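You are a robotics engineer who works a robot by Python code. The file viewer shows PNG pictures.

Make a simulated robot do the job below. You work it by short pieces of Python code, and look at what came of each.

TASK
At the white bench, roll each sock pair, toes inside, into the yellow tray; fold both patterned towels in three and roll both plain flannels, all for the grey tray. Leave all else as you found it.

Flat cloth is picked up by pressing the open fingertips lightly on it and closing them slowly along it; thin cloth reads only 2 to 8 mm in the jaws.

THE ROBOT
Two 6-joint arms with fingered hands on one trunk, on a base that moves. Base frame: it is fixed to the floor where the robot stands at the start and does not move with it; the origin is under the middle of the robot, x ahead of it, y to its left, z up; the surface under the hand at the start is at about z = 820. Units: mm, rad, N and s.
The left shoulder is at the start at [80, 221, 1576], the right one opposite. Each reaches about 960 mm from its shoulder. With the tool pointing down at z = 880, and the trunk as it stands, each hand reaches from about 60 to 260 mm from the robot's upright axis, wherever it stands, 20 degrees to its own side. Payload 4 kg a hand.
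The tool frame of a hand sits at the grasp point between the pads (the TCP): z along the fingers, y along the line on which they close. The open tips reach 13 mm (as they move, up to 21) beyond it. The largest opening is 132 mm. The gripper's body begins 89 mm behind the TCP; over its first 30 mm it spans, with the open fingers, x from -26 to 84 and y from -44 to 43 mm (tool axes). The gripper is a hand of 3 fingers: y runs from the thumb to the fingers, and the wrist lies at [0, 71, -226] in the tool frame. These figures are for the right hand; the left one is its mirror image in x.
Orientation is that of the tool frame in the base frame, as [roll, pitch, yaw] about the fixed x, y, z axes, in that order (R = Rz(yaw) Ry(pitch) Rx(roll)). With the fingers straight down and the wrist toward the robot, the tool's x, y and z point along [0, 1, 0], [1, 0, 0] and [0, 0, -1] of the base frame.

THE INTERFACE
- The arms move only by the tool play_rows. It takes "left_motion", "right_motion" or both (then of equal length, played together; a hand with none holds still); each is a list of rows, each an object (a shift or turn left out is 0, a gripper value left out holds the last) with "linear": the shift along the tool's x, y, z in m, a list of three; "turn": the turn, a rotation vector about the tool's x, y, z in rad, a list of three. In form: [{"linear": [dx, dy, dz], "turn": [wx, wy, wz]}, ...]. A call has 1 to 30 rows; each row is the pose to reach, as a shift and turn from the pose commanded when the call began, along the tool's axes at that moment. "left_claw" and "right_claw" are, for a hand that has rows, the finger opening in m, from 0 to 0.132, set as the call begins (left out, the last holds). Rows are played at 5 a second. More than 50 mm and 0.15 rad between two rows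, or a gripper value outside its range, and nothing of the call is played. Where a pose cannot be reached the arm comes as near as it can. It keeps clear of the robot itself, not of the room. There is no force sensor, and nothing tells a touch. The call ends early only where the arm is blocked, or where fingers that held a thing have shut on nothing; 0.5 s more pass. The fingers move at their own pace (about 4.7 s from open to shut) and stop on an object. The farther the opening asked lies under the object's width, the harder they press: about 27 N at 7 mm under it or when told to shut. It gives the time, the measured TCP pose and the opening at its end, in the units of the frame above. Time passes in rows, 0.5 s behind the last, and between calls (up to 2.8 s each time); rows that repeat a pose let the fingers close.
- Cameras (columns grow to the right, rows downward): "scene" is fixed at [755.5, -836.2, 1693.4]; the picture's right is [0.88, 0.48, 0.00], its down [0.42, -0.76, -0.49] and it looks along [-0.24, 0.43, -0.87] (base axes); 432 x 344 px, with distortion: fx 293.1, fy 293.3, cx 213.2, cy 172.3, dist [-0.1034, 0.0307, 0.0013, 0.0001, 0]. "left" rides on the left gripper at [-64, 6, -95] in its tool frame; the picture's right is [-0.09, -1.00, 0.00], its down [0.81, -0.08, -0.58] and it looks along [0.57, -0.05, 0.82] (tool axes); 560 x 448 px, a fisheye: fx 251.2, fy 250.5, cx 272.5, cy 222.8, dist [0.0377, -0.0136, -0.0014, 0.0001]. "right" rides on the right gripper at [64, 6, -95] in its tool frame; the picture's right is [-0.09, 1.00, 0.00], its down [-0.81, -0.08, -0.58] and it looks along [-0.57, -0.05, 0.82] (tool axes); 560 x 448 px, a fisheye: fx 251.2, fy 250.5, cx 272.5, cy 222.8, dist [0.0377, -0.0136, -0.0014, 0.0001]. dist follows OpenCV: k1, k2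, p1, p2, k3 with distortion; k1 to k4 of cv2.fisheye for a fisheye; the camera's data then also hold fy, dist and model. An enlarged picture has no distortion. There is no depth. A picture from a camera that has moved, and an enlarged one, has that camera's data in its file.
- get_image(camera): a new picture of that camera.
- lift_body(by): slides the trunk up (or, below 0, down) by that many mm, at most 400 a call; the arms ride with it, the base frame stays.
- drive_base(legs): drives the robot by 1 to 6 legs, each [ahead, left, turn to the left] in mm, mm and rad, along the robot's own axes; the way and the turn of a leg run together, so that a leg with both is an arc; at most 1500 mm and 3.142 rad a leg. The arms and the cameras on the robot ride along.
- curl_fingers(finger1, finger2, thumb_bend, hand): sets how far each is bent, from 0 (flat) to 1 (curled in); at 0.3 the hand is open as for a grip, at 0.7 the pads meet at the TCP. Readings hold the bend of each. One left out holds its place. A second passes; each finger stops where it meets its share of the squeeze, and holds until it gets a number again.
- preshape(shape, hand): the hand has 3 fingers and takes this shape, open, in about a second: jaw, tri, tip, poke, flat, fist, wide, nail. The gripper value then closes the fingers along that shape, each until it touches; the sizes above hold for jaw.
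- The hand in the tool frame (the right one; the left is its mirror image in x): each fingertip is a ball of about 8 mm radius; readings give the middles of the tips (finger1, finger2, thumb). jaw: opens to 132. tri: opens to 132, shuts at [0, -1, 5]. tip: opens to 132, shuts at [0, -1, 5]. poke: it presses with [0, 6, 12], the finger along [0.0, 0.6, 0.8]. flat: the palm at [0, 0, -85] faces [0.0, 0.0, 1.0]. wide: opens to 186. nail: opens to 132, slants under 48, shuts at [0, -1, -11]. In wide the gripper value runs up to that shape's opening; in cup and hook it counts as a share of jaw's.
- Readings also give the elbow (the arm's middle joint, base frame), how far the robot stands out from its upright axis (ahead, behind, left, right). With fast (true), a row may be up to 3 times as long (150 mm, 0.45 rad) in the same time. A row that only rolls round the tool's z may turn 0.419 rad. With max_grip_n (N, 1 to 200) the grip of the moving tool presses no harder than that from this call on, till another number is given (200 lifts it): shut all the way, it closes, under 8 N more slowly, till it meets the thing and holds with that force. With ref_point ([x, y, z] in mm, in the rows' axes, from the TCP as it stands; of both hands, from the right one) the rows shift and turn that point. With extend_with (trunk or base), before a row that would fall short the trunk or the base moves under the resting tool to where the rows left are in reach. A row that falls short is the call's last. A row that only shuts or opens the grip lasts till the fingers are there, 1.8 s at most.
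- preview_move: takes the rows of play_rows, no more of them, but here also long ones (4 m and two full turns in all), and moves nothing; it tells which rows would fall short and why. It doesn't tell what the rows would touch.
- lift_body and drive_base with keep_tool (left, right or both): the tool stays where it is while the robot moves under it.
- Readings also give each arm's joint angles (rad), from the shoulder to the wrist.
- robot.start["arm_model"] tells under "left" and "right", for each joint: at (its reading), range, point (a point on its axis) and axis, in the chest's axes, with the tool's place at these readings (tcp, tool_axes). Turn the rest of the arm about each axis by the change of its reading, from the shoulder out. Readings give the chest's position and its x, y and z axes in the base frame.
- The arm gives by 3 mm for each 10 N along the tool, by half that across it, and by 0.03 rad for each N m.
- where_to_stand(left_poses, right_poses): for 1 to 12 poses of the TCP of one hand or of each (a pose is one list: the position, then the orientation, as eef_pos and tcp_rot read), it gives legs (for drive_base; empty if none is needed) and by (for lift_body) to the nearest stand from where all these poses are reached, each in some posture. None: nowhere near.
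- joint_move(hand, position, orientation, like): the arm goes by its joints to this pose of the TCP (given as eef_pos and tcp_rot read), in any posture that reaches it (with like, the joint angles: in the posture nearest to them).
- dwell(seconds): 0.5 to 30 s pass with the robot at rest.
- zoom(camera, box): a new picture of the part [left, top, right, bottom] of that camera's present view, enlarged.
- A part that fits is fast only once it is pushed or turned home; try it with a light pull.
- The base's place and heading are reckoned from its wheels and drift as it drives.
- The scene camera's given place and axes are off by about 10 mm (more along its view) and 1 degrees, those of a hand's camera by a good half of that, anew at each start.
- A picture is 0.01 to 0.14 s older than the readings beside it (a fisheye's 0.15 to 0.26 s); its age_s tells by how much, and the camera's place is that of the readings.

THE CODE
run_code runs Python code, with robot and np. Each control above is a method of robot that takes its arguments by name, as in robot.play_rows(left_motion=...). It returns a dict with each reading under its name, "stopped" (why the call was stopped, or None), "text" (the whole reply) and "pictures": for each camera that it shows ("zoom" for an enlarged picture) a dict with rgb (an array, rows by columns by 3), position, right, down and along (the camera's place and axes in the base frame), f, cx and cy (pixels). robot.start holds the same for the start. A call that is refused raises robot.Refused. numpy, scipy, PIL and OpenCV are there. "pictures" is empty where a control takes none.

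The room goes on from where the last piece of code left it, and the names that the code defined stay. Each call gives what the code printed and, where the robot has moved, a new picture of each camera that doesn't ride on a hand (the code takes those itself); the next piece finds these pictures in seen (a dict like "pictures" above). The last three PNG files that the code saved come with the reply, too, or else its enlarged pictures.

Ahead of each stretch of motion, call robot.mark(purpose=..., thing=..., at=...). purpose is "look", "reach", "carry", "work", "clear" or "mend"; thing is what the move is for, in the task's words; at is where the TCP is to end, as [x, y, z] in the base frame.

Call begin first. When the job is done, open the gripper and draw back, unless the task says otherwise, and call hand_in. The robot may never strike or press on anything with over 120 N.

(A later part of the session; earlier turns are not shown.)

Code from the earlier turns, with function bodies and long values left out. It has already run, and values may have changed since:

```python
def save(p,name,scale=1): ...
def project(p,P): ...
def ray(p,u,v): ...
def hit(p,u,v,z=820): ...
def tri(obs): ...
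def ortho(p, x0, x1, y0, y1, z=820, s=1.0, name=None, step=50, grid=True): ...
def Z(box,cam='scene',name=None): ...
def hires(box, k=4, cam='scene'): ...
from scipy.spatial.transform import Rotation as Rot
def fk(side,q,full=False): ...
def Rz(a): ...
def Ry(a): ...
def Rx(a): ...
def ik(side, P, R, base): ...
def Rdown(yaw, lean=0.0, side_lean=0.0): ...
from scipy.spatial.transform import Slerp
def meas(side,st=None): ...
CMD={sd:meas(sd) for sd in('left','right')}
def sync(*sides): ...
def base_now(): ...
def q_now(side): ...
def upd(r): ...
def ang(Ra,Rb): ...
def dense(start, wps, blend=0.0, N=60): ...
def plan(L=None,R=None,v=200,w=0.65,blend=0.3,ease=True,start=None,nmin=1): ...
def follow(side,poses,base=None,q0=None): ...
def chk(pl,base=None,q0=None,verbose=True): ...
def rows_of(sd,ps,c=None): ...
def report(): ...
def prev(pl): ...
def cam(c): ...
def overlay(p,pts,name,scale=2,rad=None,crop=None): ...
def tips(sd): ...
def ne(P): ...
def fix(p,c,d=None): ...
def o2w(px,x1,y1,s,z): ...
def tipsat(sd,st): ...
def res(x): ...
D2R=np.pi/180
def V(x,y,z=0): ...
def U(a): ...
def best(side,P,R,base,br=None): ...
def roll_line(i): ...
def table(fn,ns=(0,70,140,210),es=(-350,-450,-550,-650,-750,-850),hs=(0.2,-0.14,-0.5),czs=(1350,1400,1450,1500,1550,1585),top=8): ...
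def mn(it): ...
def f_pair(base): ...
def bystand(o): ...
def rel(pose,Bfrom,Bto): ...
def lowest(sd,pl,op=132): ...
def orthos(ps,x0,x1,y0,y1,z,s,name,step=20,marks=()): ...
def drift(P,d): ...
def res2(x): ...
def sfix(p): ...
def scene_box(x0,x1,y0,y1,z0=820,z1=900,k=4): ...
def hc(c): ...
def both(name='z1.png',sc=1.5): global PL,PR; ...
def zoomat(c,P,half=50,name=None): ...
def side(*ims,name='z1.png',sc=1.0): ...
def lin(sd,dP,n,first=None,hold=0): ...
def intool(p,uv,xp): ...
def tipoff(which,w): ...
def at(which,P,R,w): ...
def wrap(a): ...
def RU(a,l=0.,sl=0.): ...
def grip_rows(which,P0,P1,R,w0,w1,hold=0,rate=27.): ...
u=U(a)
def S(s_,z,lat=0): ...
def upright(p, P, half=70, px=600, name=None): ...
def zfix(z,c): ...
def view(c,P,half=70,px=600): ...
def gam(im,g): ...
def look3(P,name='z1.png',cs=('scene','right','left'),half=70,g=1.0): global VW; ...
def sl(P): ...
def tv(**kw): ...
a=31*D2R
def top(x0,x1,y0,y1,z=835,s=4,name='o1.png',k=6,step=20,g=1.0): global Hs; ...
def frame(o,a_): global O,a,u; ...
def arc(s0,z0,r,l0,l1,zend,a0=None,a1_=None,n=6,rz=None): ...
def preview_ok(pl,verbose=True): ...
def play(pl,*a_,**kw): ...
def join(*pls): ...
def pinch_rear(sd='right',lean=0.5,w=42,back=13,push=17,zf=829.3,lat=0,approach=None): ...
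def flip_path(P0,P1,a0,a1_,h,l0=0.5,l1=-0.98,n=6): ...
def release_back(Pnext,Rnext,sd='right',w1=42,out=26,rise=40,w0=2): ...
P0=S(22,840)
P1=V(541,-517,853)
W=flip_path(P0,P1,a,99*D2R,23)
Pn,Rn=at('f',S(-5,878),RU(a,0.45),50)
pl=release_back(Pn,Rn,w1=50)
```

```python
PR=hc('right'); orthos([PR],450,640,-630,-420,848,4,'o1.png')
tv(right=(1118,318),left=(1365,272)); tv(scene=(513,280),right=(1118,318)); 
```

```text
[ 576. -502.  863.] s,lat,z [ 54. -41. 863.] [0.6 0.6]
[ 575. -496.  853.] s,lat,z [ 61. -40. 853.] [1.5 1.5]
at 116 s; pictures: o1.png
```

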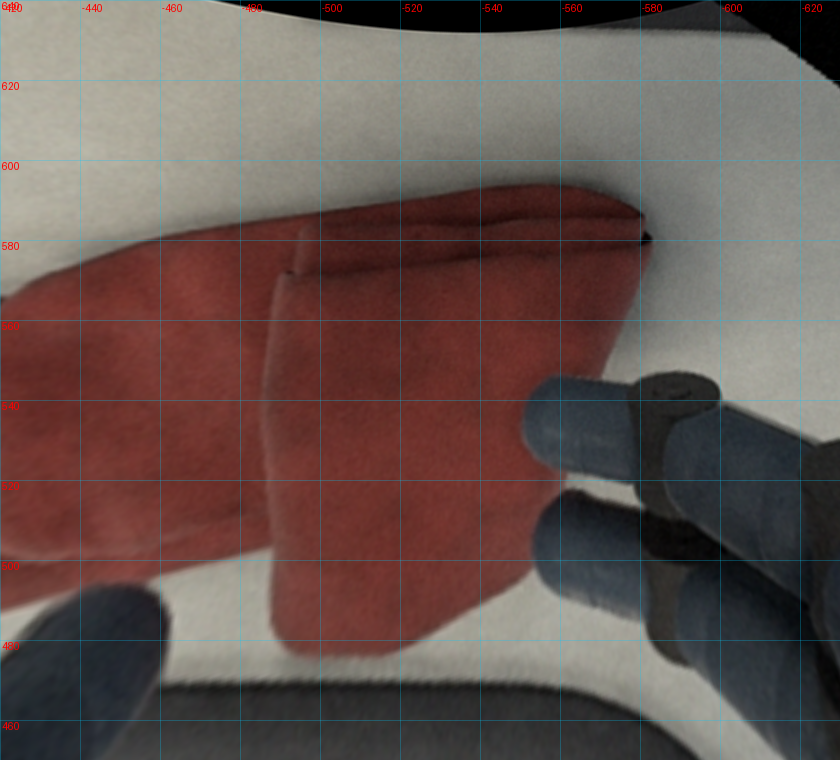

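```python
frame((549,-572),76*D2R)
pinch_rear(w=42,back=13,push=12)
look3(S(25,840),'z0.png')
Pc=CMD['right'][0]
W=[at('c',V(551,-555,862),RU(82*D2R,0.2),0),at('c',V(549,-528,877),RU(92*D2R,-0.25),0),at('c',V(545,-495,877),RU(100*D2R,-0.65),0)]
pl=plan(R=W,v=100,w=0.65,blend=0.4); chk(pl); play(pl)
look3(V(545,-505,845))
```

```text
left [690.9 -89.7 989.9] err [ 0.1  0.1 -0.1] 0.000 w 61.7 q [ 1.12  0.06  1.99  0.69 -1.78  2.06] |  right [ 550.  -568.4  838.5] err [0.1 0.1 0.5] 0.008 w 0.0 q [-0.3   0.08  1.33  1.21 -1.47  1.44] | t 120.0
right rows 12 min margin 0.37 at 11 [-1.02  0.26  1.39  0.04 -1.64  1.93] end [-1.02  0.26  1.39  0.04 -1.64  1.93] max dq 0.13 elbow zmin 1094
  left [690.9 -89.8 989.9] err [ 0.1  0.  -0.1] 0.000 w 61.7 q [ 1.12  0.06  1.99  0.69 -1.78  2.06] |  right [ 544.8 -492.1  880.9] err [ 0.3 -0.1 -0.1] 0.002 w 0.0 q [-1.03  0.27  1.39  0.04 -1.64  1.93] | t 123.5
at 124 s; pictures: scene, z0.png, z1.png
```

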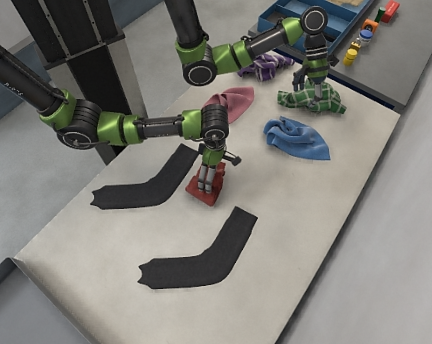

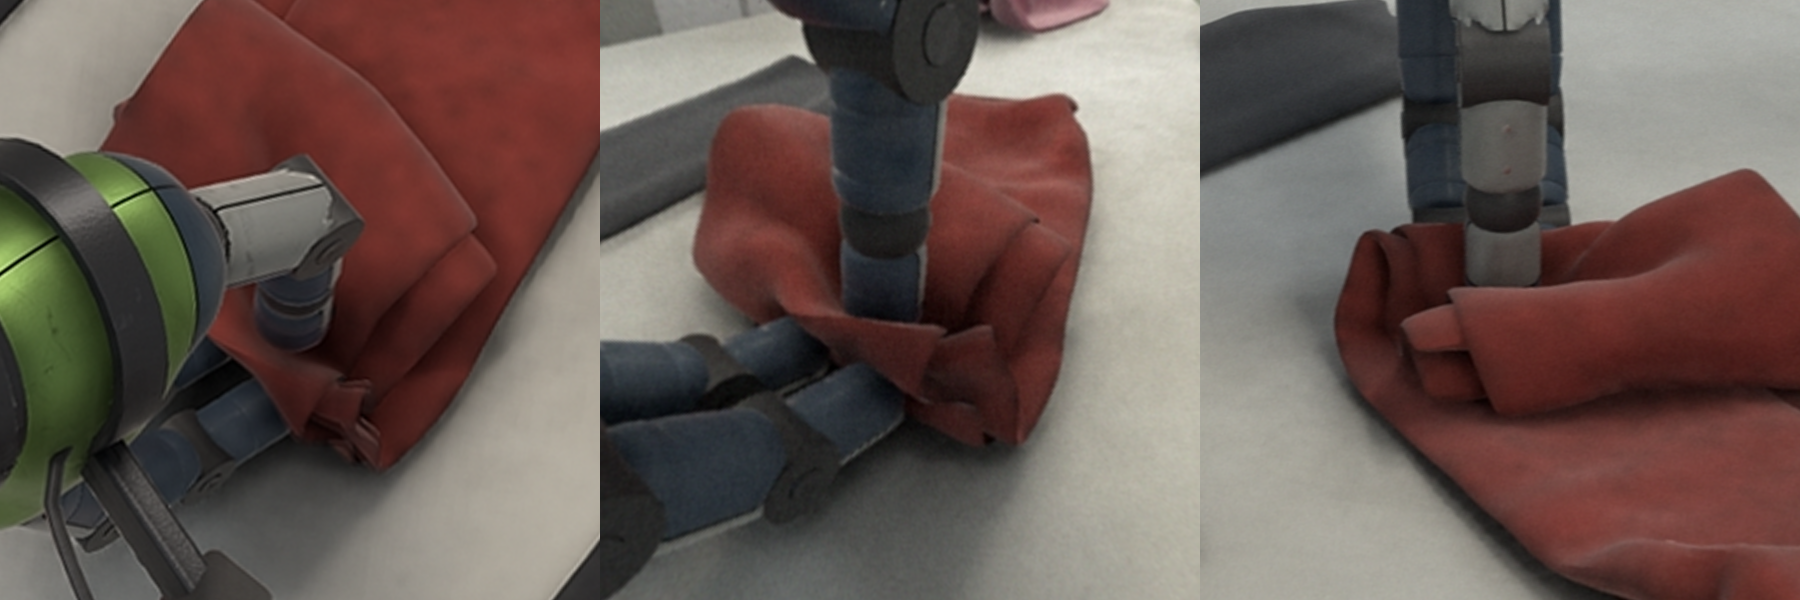

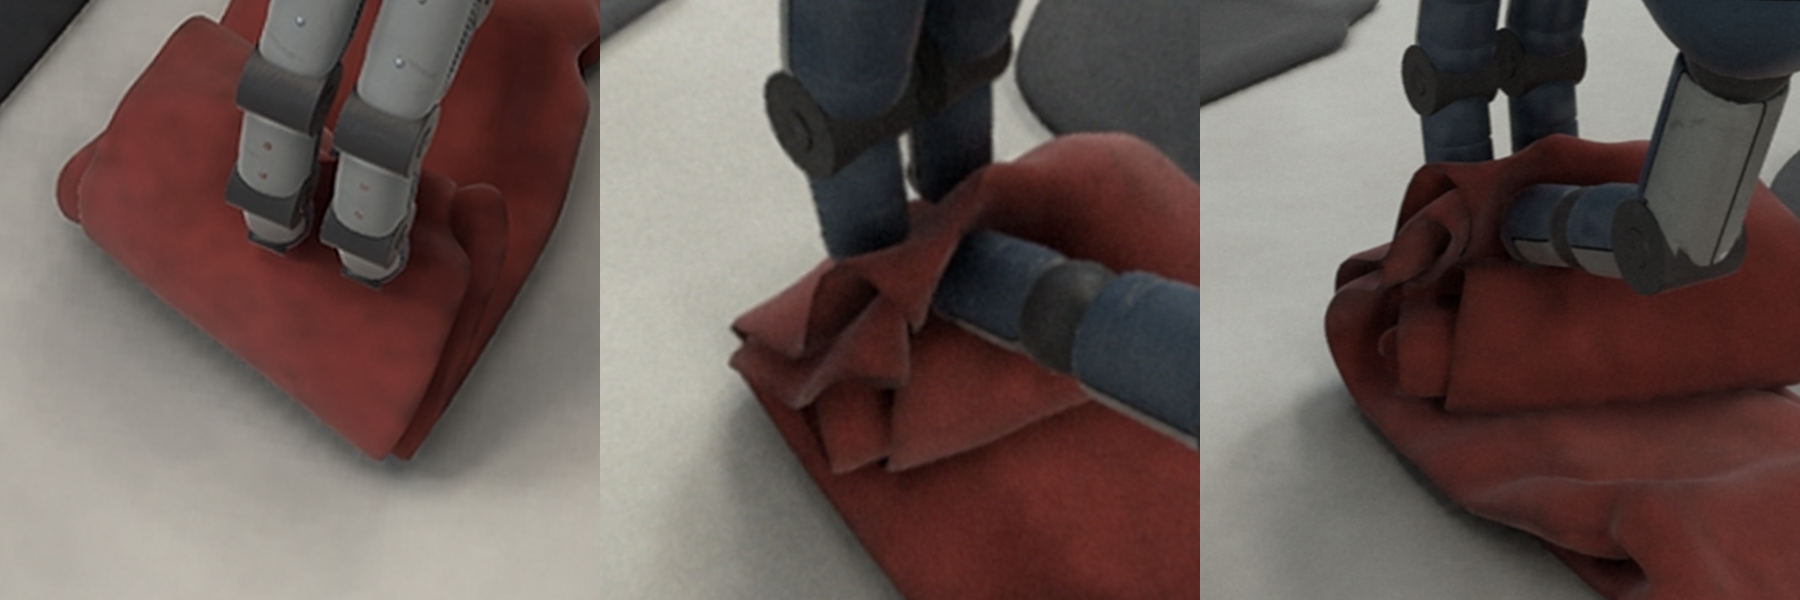

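```python
W=[at('c',V(542,-468,869),RU(102*D2R,-0.9),0),at('c',V(539,-452,853),RU(102*D2R,-1.0),0)]
pl=plan(R=W,v=80,w=0.65,blend=0.4); play(pl)
look3(V(542,-475,845),'z0.png')
frame((545,-505),101*D2R)
Pn,Rn=at('f',S(-15,885),RU(a,0.4),56)
pl=release_back(Pn,Rn,w1=56); chk(pl)
play(pl,rc=56)
look3(S(35,840)); orthos([hc('right')],450,640,-560,-350,848,4,'o1.png')
```

```text
left [690.9 -89.7 989.8] err [ 0.1  0.1 -0.2] 0.000 w 61.7 q [ 1.12  0.06  1.99  0.69 -1.78  2.06] |  right [ 538.2 -447.6  856.4] err [0.1 0.3 0.7] 0.004 w 0.0 q [-1.24  0.47  0.9  -0.26 -1.52  2.14] | t 125.5
right rows 16 min margin 0.27 at 15 [-0.52  0.2   1.43  1.1  -1.74  1.54] end [-0.52  0.2   1.43  1.1  -1.74  1.54] max dq 0.18 elbow zmin 1103
  left [690.9 -89.4 990.2] err [0.1 0.4 0.2] 0.000 w 61.7 q [ 1.12  0.06  1.99  0.69 -1.78  2.06] |  right [ 542.5 -489.1  903.1] err [ 0.6 -0.  -0.5] 0.005 w 56.9 q [-0.53  0.2   1.42  1.1  -1.73  1.55] | t 129.3
at 129 s; pictures: scene, z0.png, z1.png, o1.png
```

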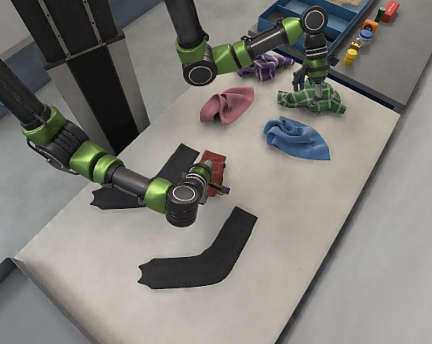

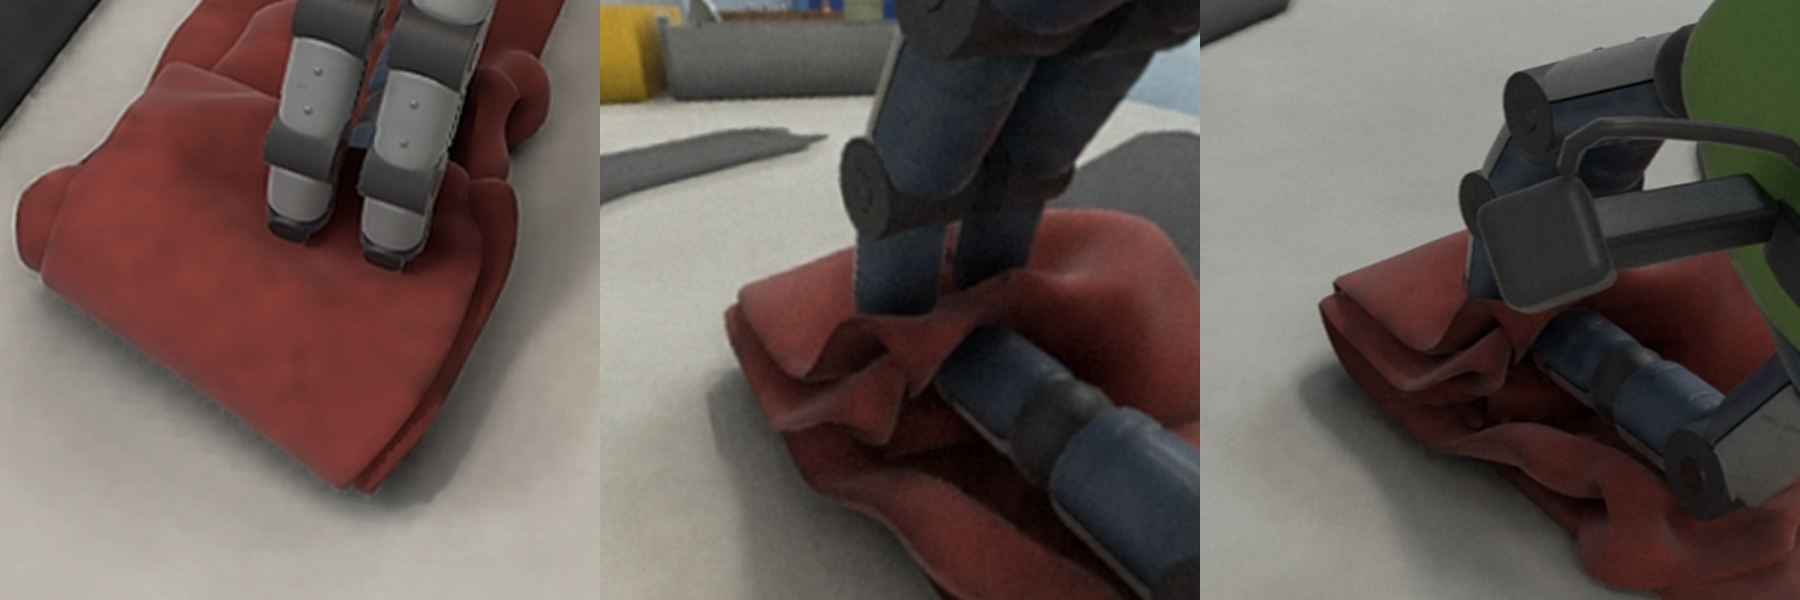

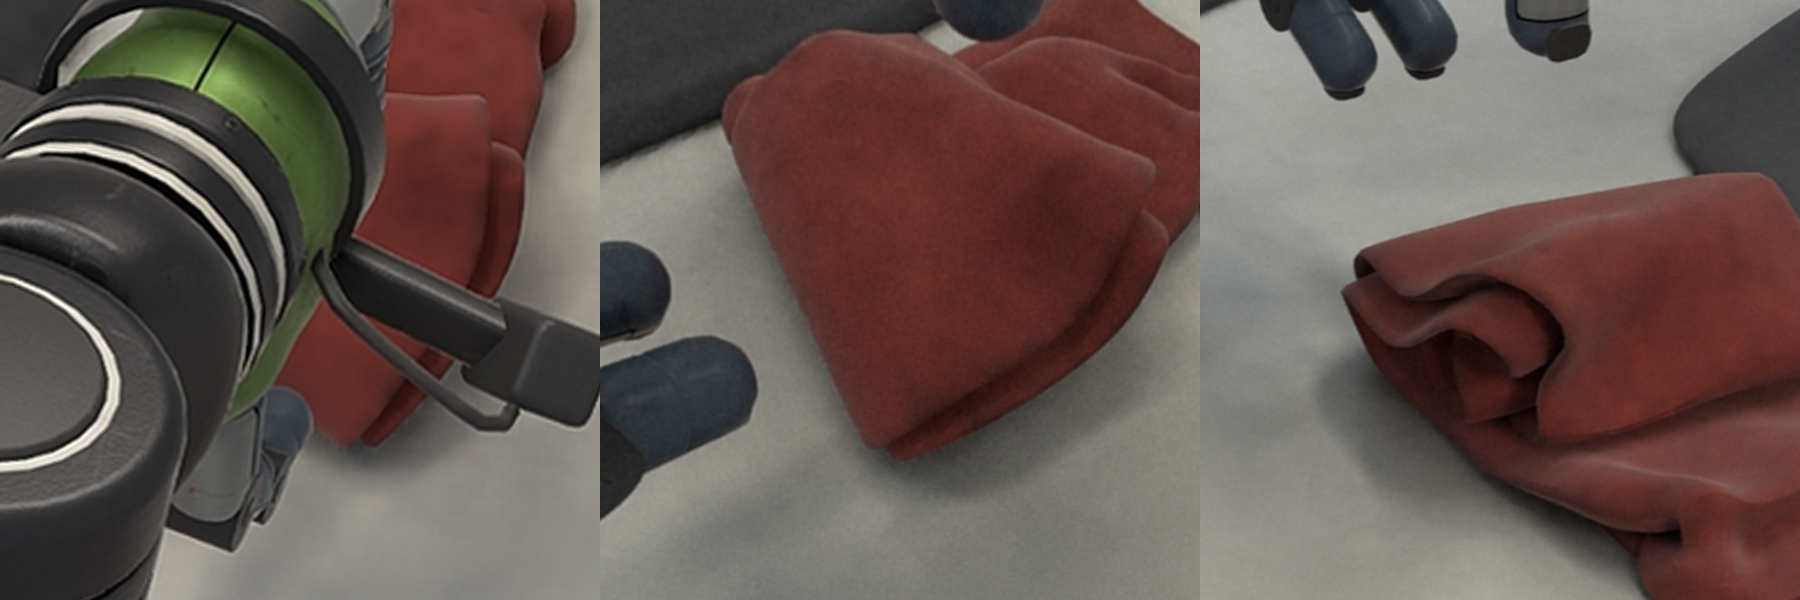

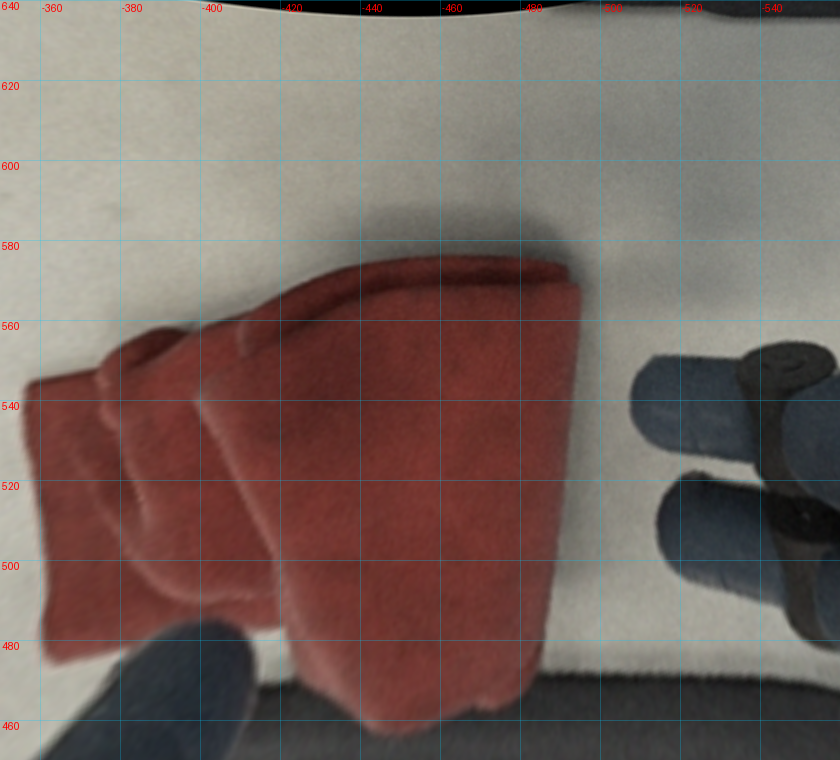

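```python
frame((524,-492),88*D2R)
pinch_rear(w=56,back=12,push=20,zf=831)
look3(S(25,840),'z0.png')
W=[at('c',V(525,-462,864),RU(90*D2R,0.2),0),at('c',V(525,-435,879),RU(93*D2R,-0.25),0),at('c',V(524,-403,876),RU(96*D2R,-0.7),0),at('c',V(523,-381,856),RU(97*D2R,-1.0),0)]
pl=plan(R=W,v=100,w=0.65,blend=0.4); chk(pl); play(pl)
look3(V(523,-400,845))
```

```text
left [690.8 -89.6 990.3] err [0.  0.2 0.3] 0.000 w 61.7 q [ 1.12  0.06  1.99  0.69 -1.78  2.06] |  right [ 525.3 -479.5  840.9] err [ 0.9 -0.1  1.2] 0.005 w 4.3 q [-0.51  0.09  1.33  1.21 -1.47  1.44] | t 133.9
right rows 15 min margin 0.21 at 14 [-1.33  0.73  0.42 -0.23 -1.36  2.36] end [-1.33  0.73  0.42 -0.23 -1.36  2.36] max dq 0.23 elbow zmin 1094
right hand would fall short: row 15 (row 15: the arm would meet the other arm; short by 4.0 mm and 0.035 rad; the last pose is in reach with the trunk moved by -150.0 mm; with extend_with the robot looks for a place from which the rows are in reach)
right fingertips at the last pose, as now bent (base frame): [[535.0, -383.0, 860.0], [511.0, -386.0, 861.0], [522.0, -369.0, 840.0]]
Traceback (most recent call last):
  File "code56", line 6, in <module>
    pl=plan(R=W,v=100,w=0.65,blend=0.4); chk(pl); play(pl)
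                                                  ~~~~^^^^
  File "code47", line 11, in play
    if not preview_ok(pl): raise RuntimeError('preview')
                           ^^^^^^^^^^^^^^^^^^^^^^^^^^^^^
RuntimeError: preview
at 136 s; pictures: scene, z0.png
```

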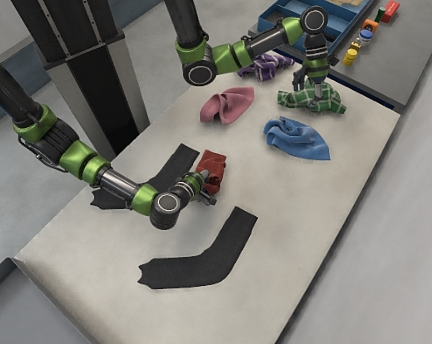

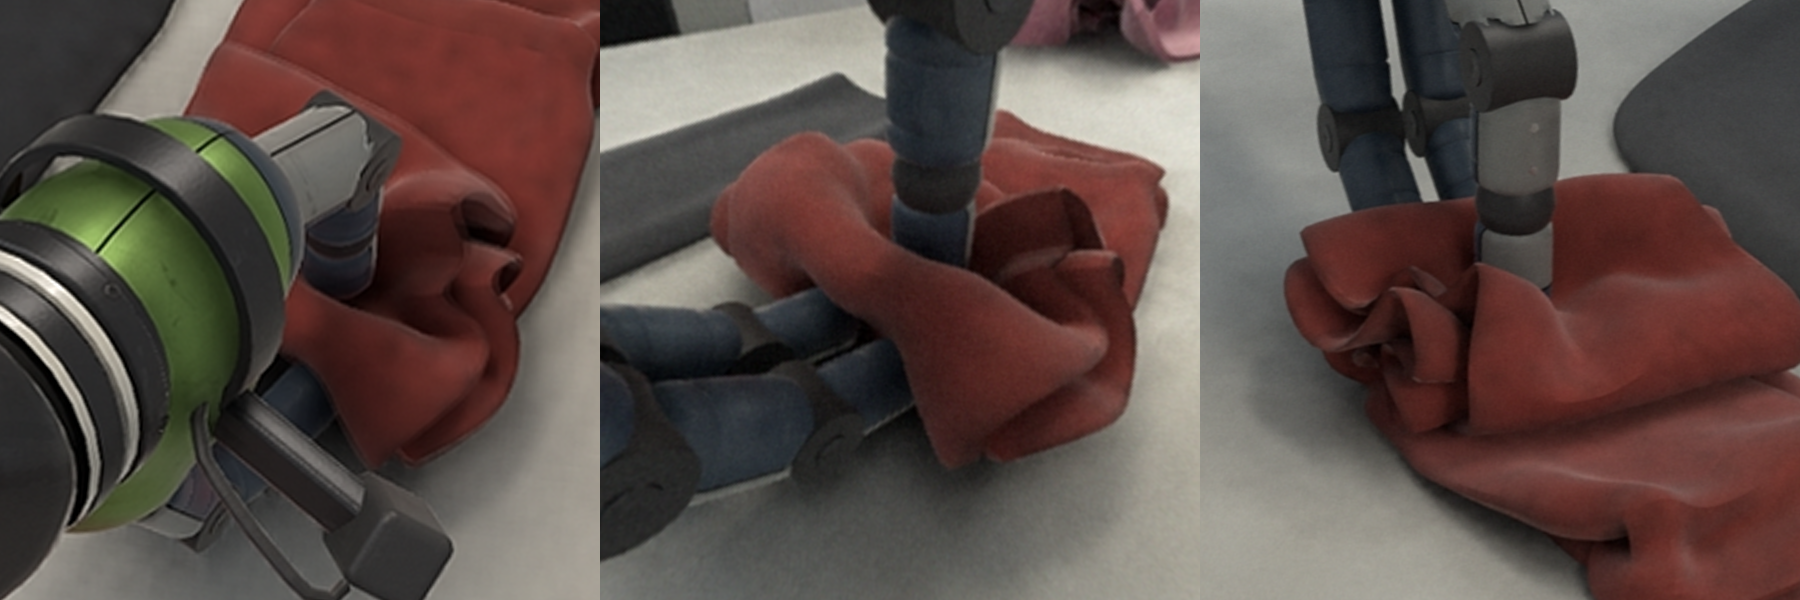

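```python
W=[at('c',V(525,-466,862),RU(90*D2R,0.2),0),at('c',V(525,-443,876),RU(93*D2R,-0.25),0),at('c',V(524,-415,873),RU(95*D2R,-0.68),0),at('c',V(523,-396,855),RU(95*D2R,-0.93),0)]
pl=plan(R=W,v=100,w=0.65,blend=0.4); chk(pl); play(pl)
look3(V(523,-410,845))
```

```text
right rows 14 min margin 0.44 at 9 [-1.14  0.33  1.29  0.09 -1.57  2.14] end [-1.28  0.59  0.71 -0.18 -1.46  2.31] max dq 0.20 elbow zmin 1094
  left [690.8 -89.6 990.4] err [0.  0.2 0.4] 0.000 w 61.7 q [ 1.12  0.06  1.99  0.69 -1.78  2.06] |  right [ 522.9 -391.5  858.3] err [0.2 0.5 0.3] 0.004 w 6.7 q [-1.29  0.6   0.71 -0.17 -1.46  2.31] | t 142.3
at 143 s; pictures: scene, z1.png
```

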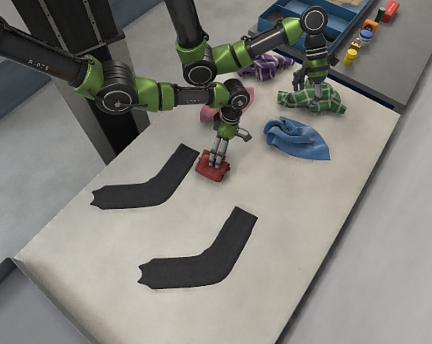

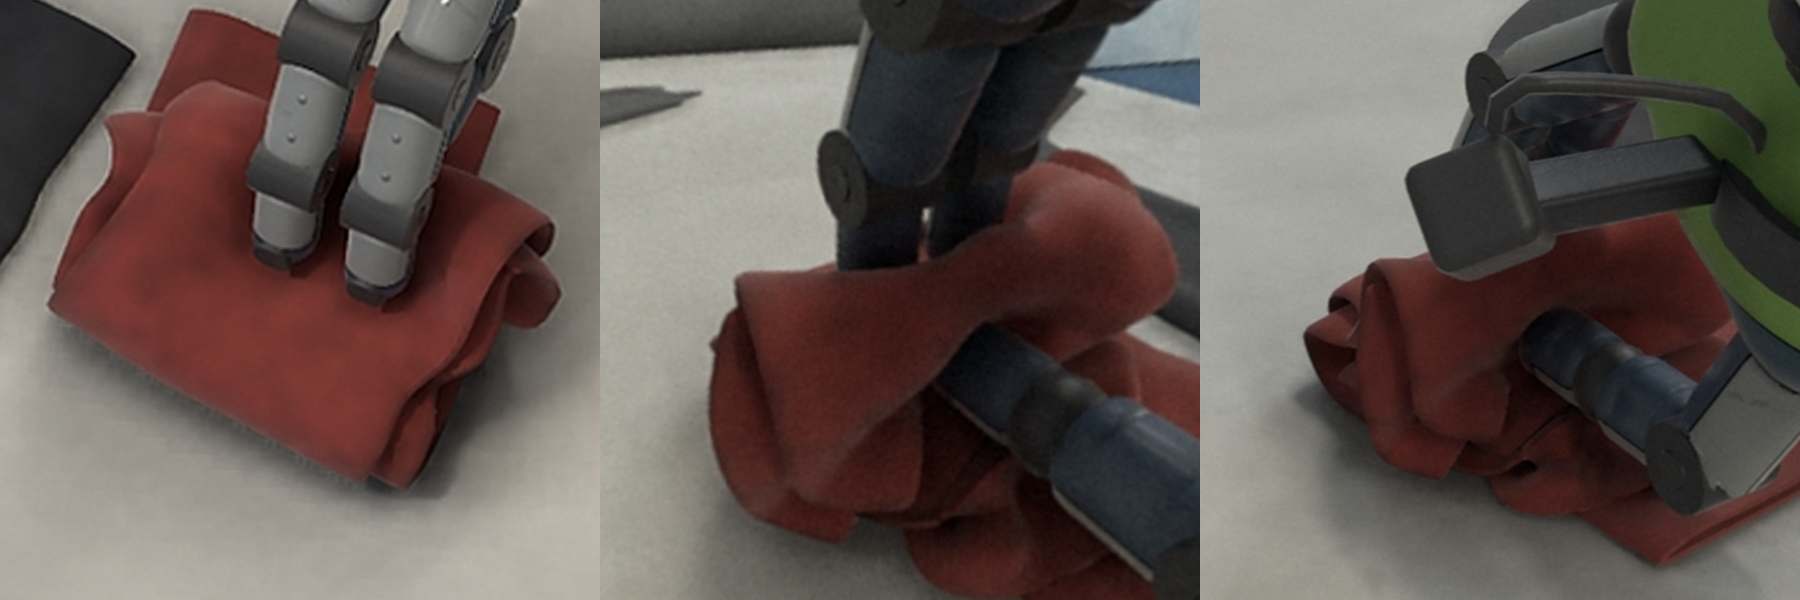

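```python
frame((523,-440),96*D2R)
Pn,Rn=at('f',S(5,895),RU(a,0.2),85)
pl=release_back(Pn,Rn,w1=85,out=18,rise=42); chk(pl)
play(pl,rc=85)
look3(S(35,840)); orthos([hc('right')],440,620,-500,-300,848,4,'o1.png')
```

```text
right rows 14 min margin 0.35 at 6 [-1.17  0.36  1.38  0.13 -1.66  2.17] end [-0.85  0.16  1.57  0.86 -1.47  1.86] max dq 0.27 elbow zmin 1100
  left [690.9 -89.4 990.3] err [0.1 0.4 0.3] 0.000 w 61.7 q [ 1.12  0.06  1.99  0.69 -1.78  2.06] |  right [ 517.5 -382.9  910.9] err [0.5 0.3 0.2] 0.004 w 84.0 q [-0.86  0.16  1.57  0.86 -1.46  1.87] | t 145.7
at 146 s; pictures: scene, z1.png, o1.png
```

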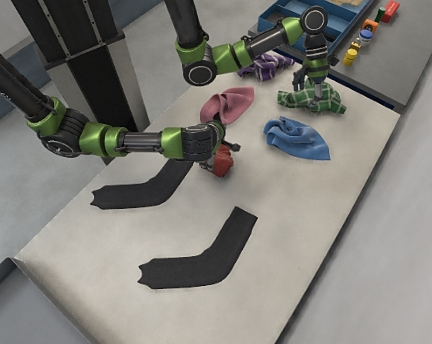

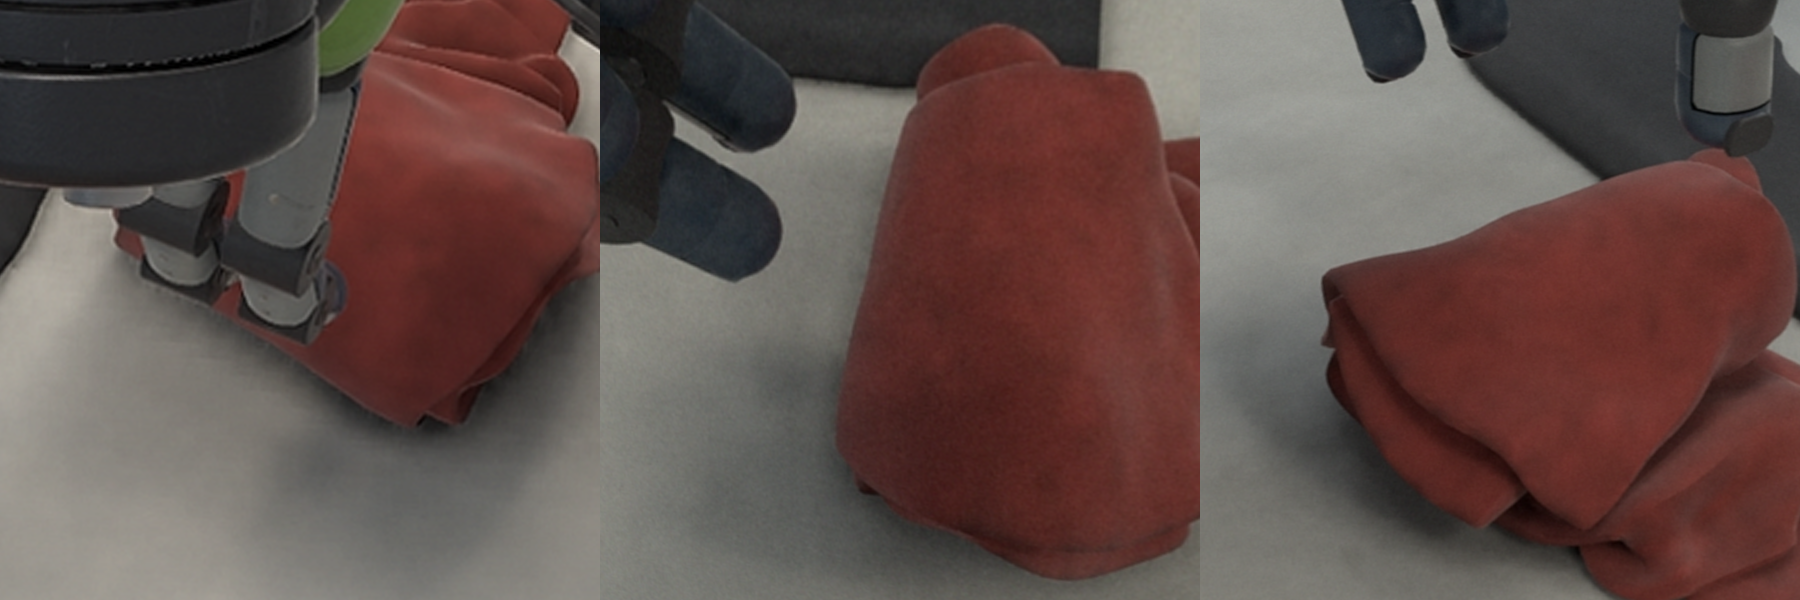

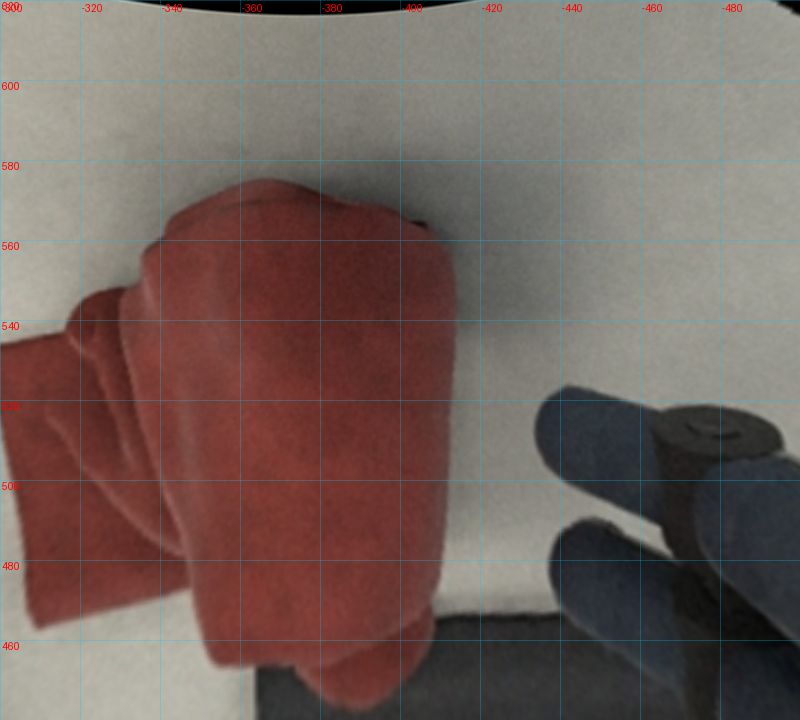

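```python
frame((514,-412),96*D2R); R_=RU(a,0.2); w=85
W=[at('f',S(-6,872),R_,w),at('f',S(6,860),R_,w),at('f',S(35,864),R_,w),at('f',S(65,865),R_,w),at('f',S(95,859),R_,w)]
pl=plan(R=W,v=55,blend=0.3); chk(pl); play(pl)
look3(S(75,840)); orthos([hc('right')],430,610,-440,-240,848,4,'o1.png')
```

```text
right rows 15 min margin 0.54 at 0 [-0.86  0.16  1.57  0.86 -1.47  1.86] end [-1.09  0.27  1.32  0.83 -1.2   1.91] max dq 0.03 elbow zmin 1100
  left [690.8 -89.5 990.3] err [0.  0.3 0.3] 0.000 w 61.7 q [ 1.12  0.06  1.99  0.69 -1.78  2.06] |  right [ 499.3 -269.6  874.1] err [ 0.3 -0.3  0.2] 0.004 w 84.0 q [-1.1   0.27  1.32  0.83 -1.2   1.92] | t 149.1
at 149 s; pictures: scene, z1.png, o1.png
```

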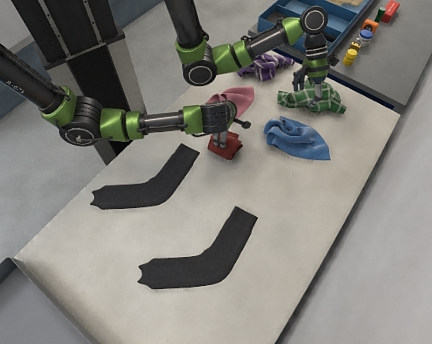

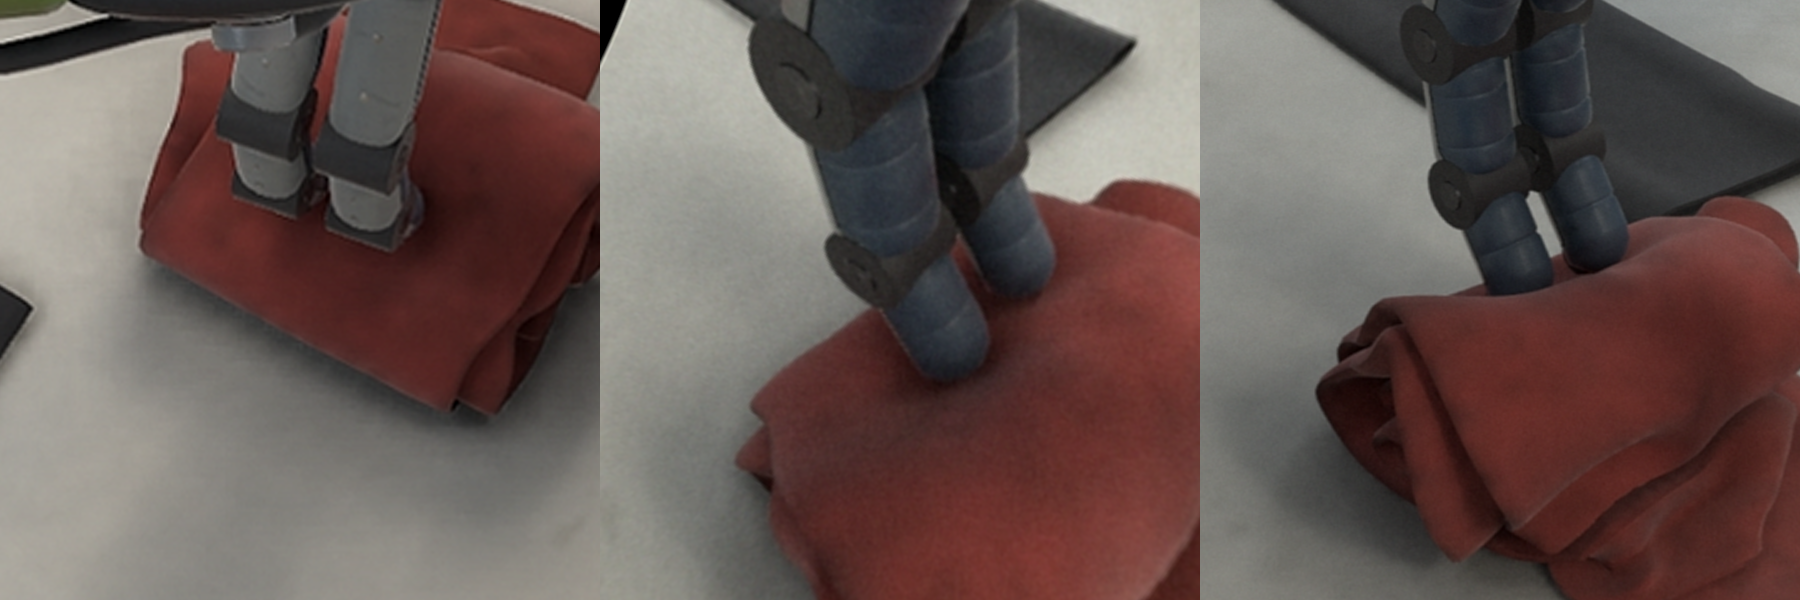

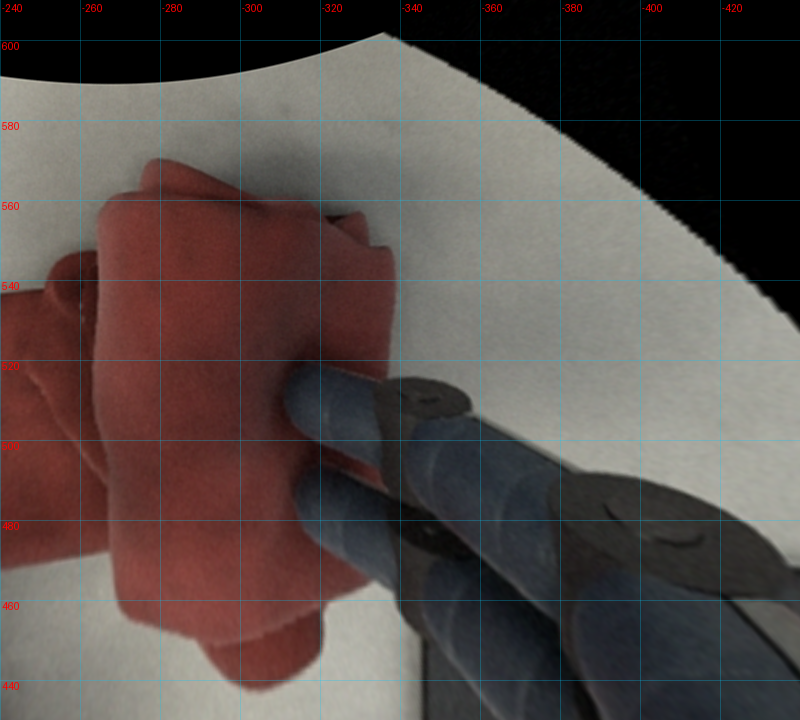

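```python
frame((505,-337),93*D2R); R_=RU(a,0.55); w=78
F0=S(-16,829.5)
pl=plan(R=[at('f',S(15,880),RU(a,0.3),w),at('f',S(-20,862),RU(a,0.5),w),at('f',F0,R_,w)],v=120); chk(pl); play(pl,rc=w,quiet=True)
pl={'right':grip_rows('f',F0,S(22,837),R_,w,4,hold=1)}
play(pl,rc=4)
look3(S(35,845),'z0.png')
C=CMD['right'][0]+R_@tipoff('c',0)
W=[at('c',C-u*25+V(0,0,18),RU(a,0.0),0),at('c',C-u*70+V(0,0,22),RU(a,-0.6),0),at('c',C-u*105+V(0,0,12),RU(a,-1.0),0)]
pl=plan(R=W,v=100,w=0.65,blend=0.4); chk(pl); play(pl)
look3(C-u*105)
```

```text
right rows 7 min margin 0.78 at 3 [-0.92  0.14  1.43  1.13 -1.23  1.73] end [-0.87  0.15  1.28  1.28 -1.21  1.54] max dq 0.15 elbow zmin 1099
  left [690.8 -89.6 990.3] err [0.  0.2 0.3] 0.000 w 61.7 q [ 1.12  0.06  1.99  0.69 -1.78  2.06] |  right [ 503.2 -309.3  847.7] err [-0.3 -0.2  1.2] 0.005 w 13.0 q [-0.9   0.17  1.22  1.3  -1.18  1.5 ] | t 157.2
right rows 15 min margin 0.48 at 11 [-1.26  0.46  1.   -0.07 -1.52  2.29] end [-1.29  0.57  0.71 -0.22 -1.5   2.36] max dq 0.16 elbow zmin 1101
  left [690.8 -89.6 990.3] err [0.  0.2 0.3] 0.000 w 61.7 q [ 1.12  0.06  1.99  0.69 -1.78  2.06] |  right [ 508.7 -406.8  857.1] err [0.  0.4 0.2] 0.007 w 13.2 q [-1.3   0.57  0.72 -0.22 -1.5   2.36] | t 161.0
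at 161 s; pictures: scene, z0.png, z1.png
```

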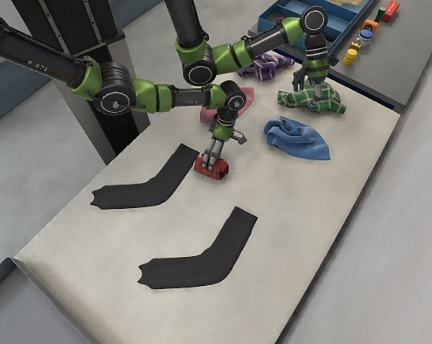

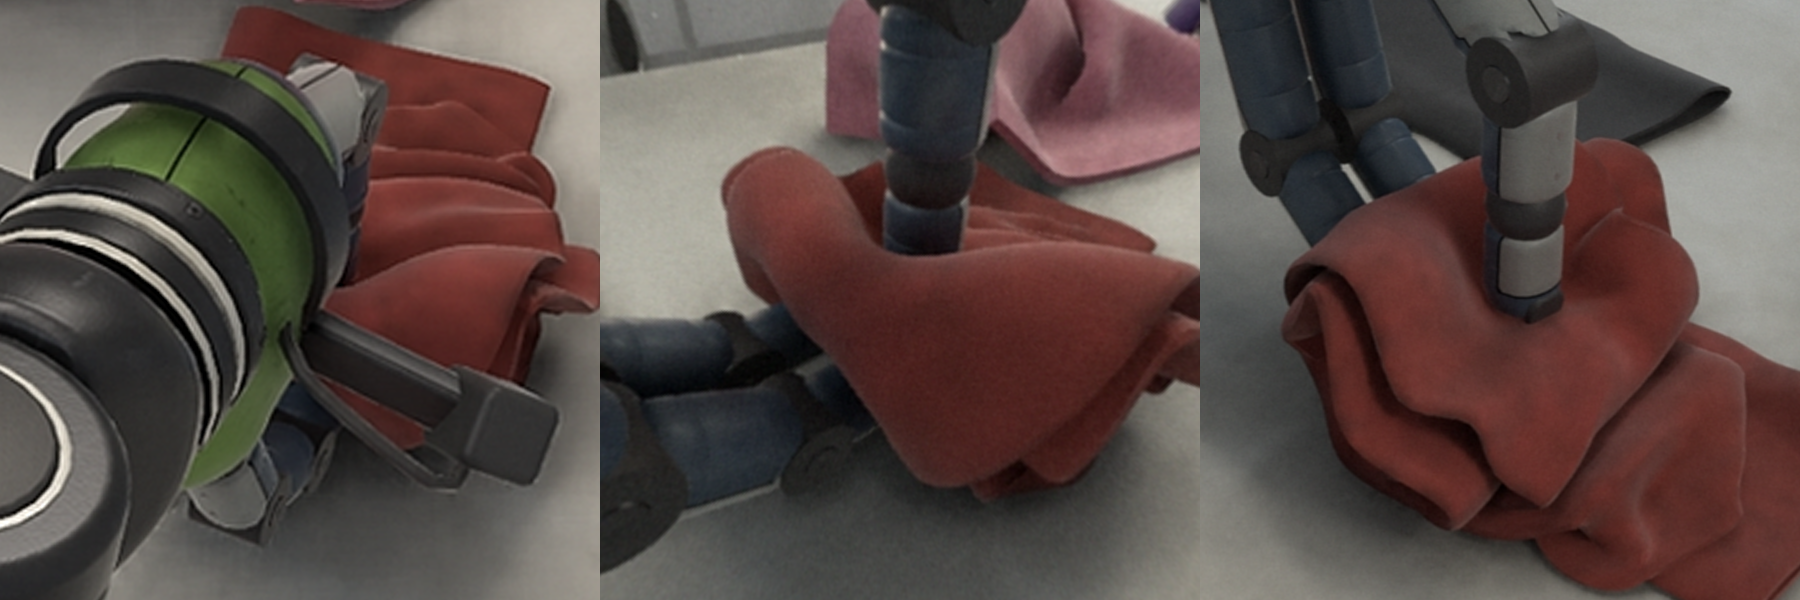

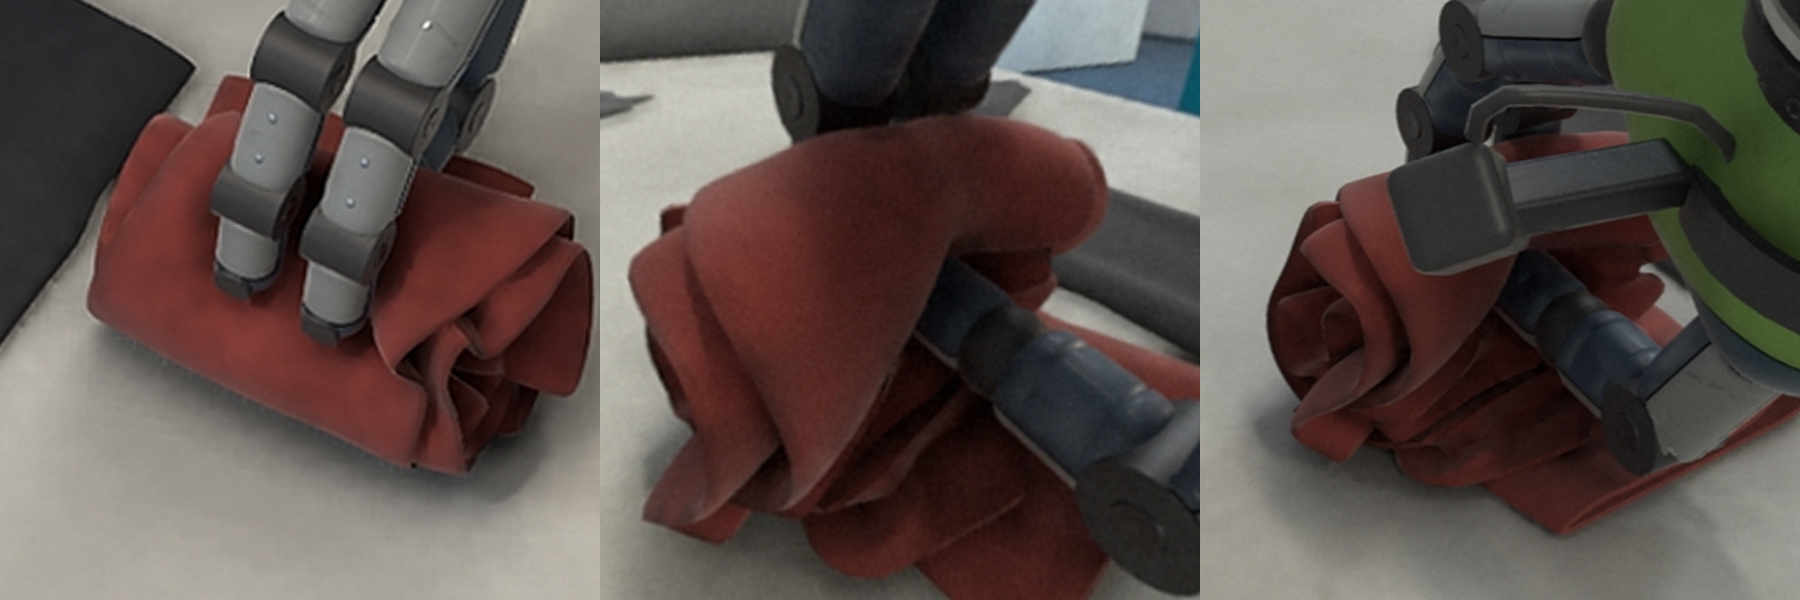

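```python
P,R=CMD['right']; T=P+R@tipoff('t',13)
g=grip_rows('t',T,T+u*8-V(0,0,4),R,13,50)
p2=plan(R=[at('t',T+u*30+V(0,0,2),R,50),at('t',T+u*30+V(0,0,50),RU(a,-0.7),50),(V(470,-480,945),RU(70*D2R,-0.2))],start={'right':g[-1]},v=160,w=0.7)
pl={'right':g+p2['right']}; chk(pl)
robot.mark(purpose='clear',thing='red sock roll',at=[470,-480,945])
play(pl,rc=50)
look3(V(508,-400,845)); top(180,780,-860,-300,z=824,s=1.8,k=4,step=50)
```

```text
right rows 17 min margin 0.32 at 11 [-1.17  0.3   1.47  0.07 -1.69  2.29] end [-0.9   0.01  1.93  0.35 -1.59  2.4 ] max dq 0.28 elbow zmin 1090
  left [690.9 -89.4 990.3] err [0.1 0.4 0.3] 0.000 w 61.7 q [ 1.12  0.06  1.99  0.69 -1.78  2.06] |  right [ 470.6 -480.   945. ] err [ 0.6 -0.  -0. ] 0.003 w 50.9 q [-0.92  0.02  1.93  0.35 -1.58  2.41] | t 165.1
at 165 s; pictures: scene, z1.png, o1.png
```

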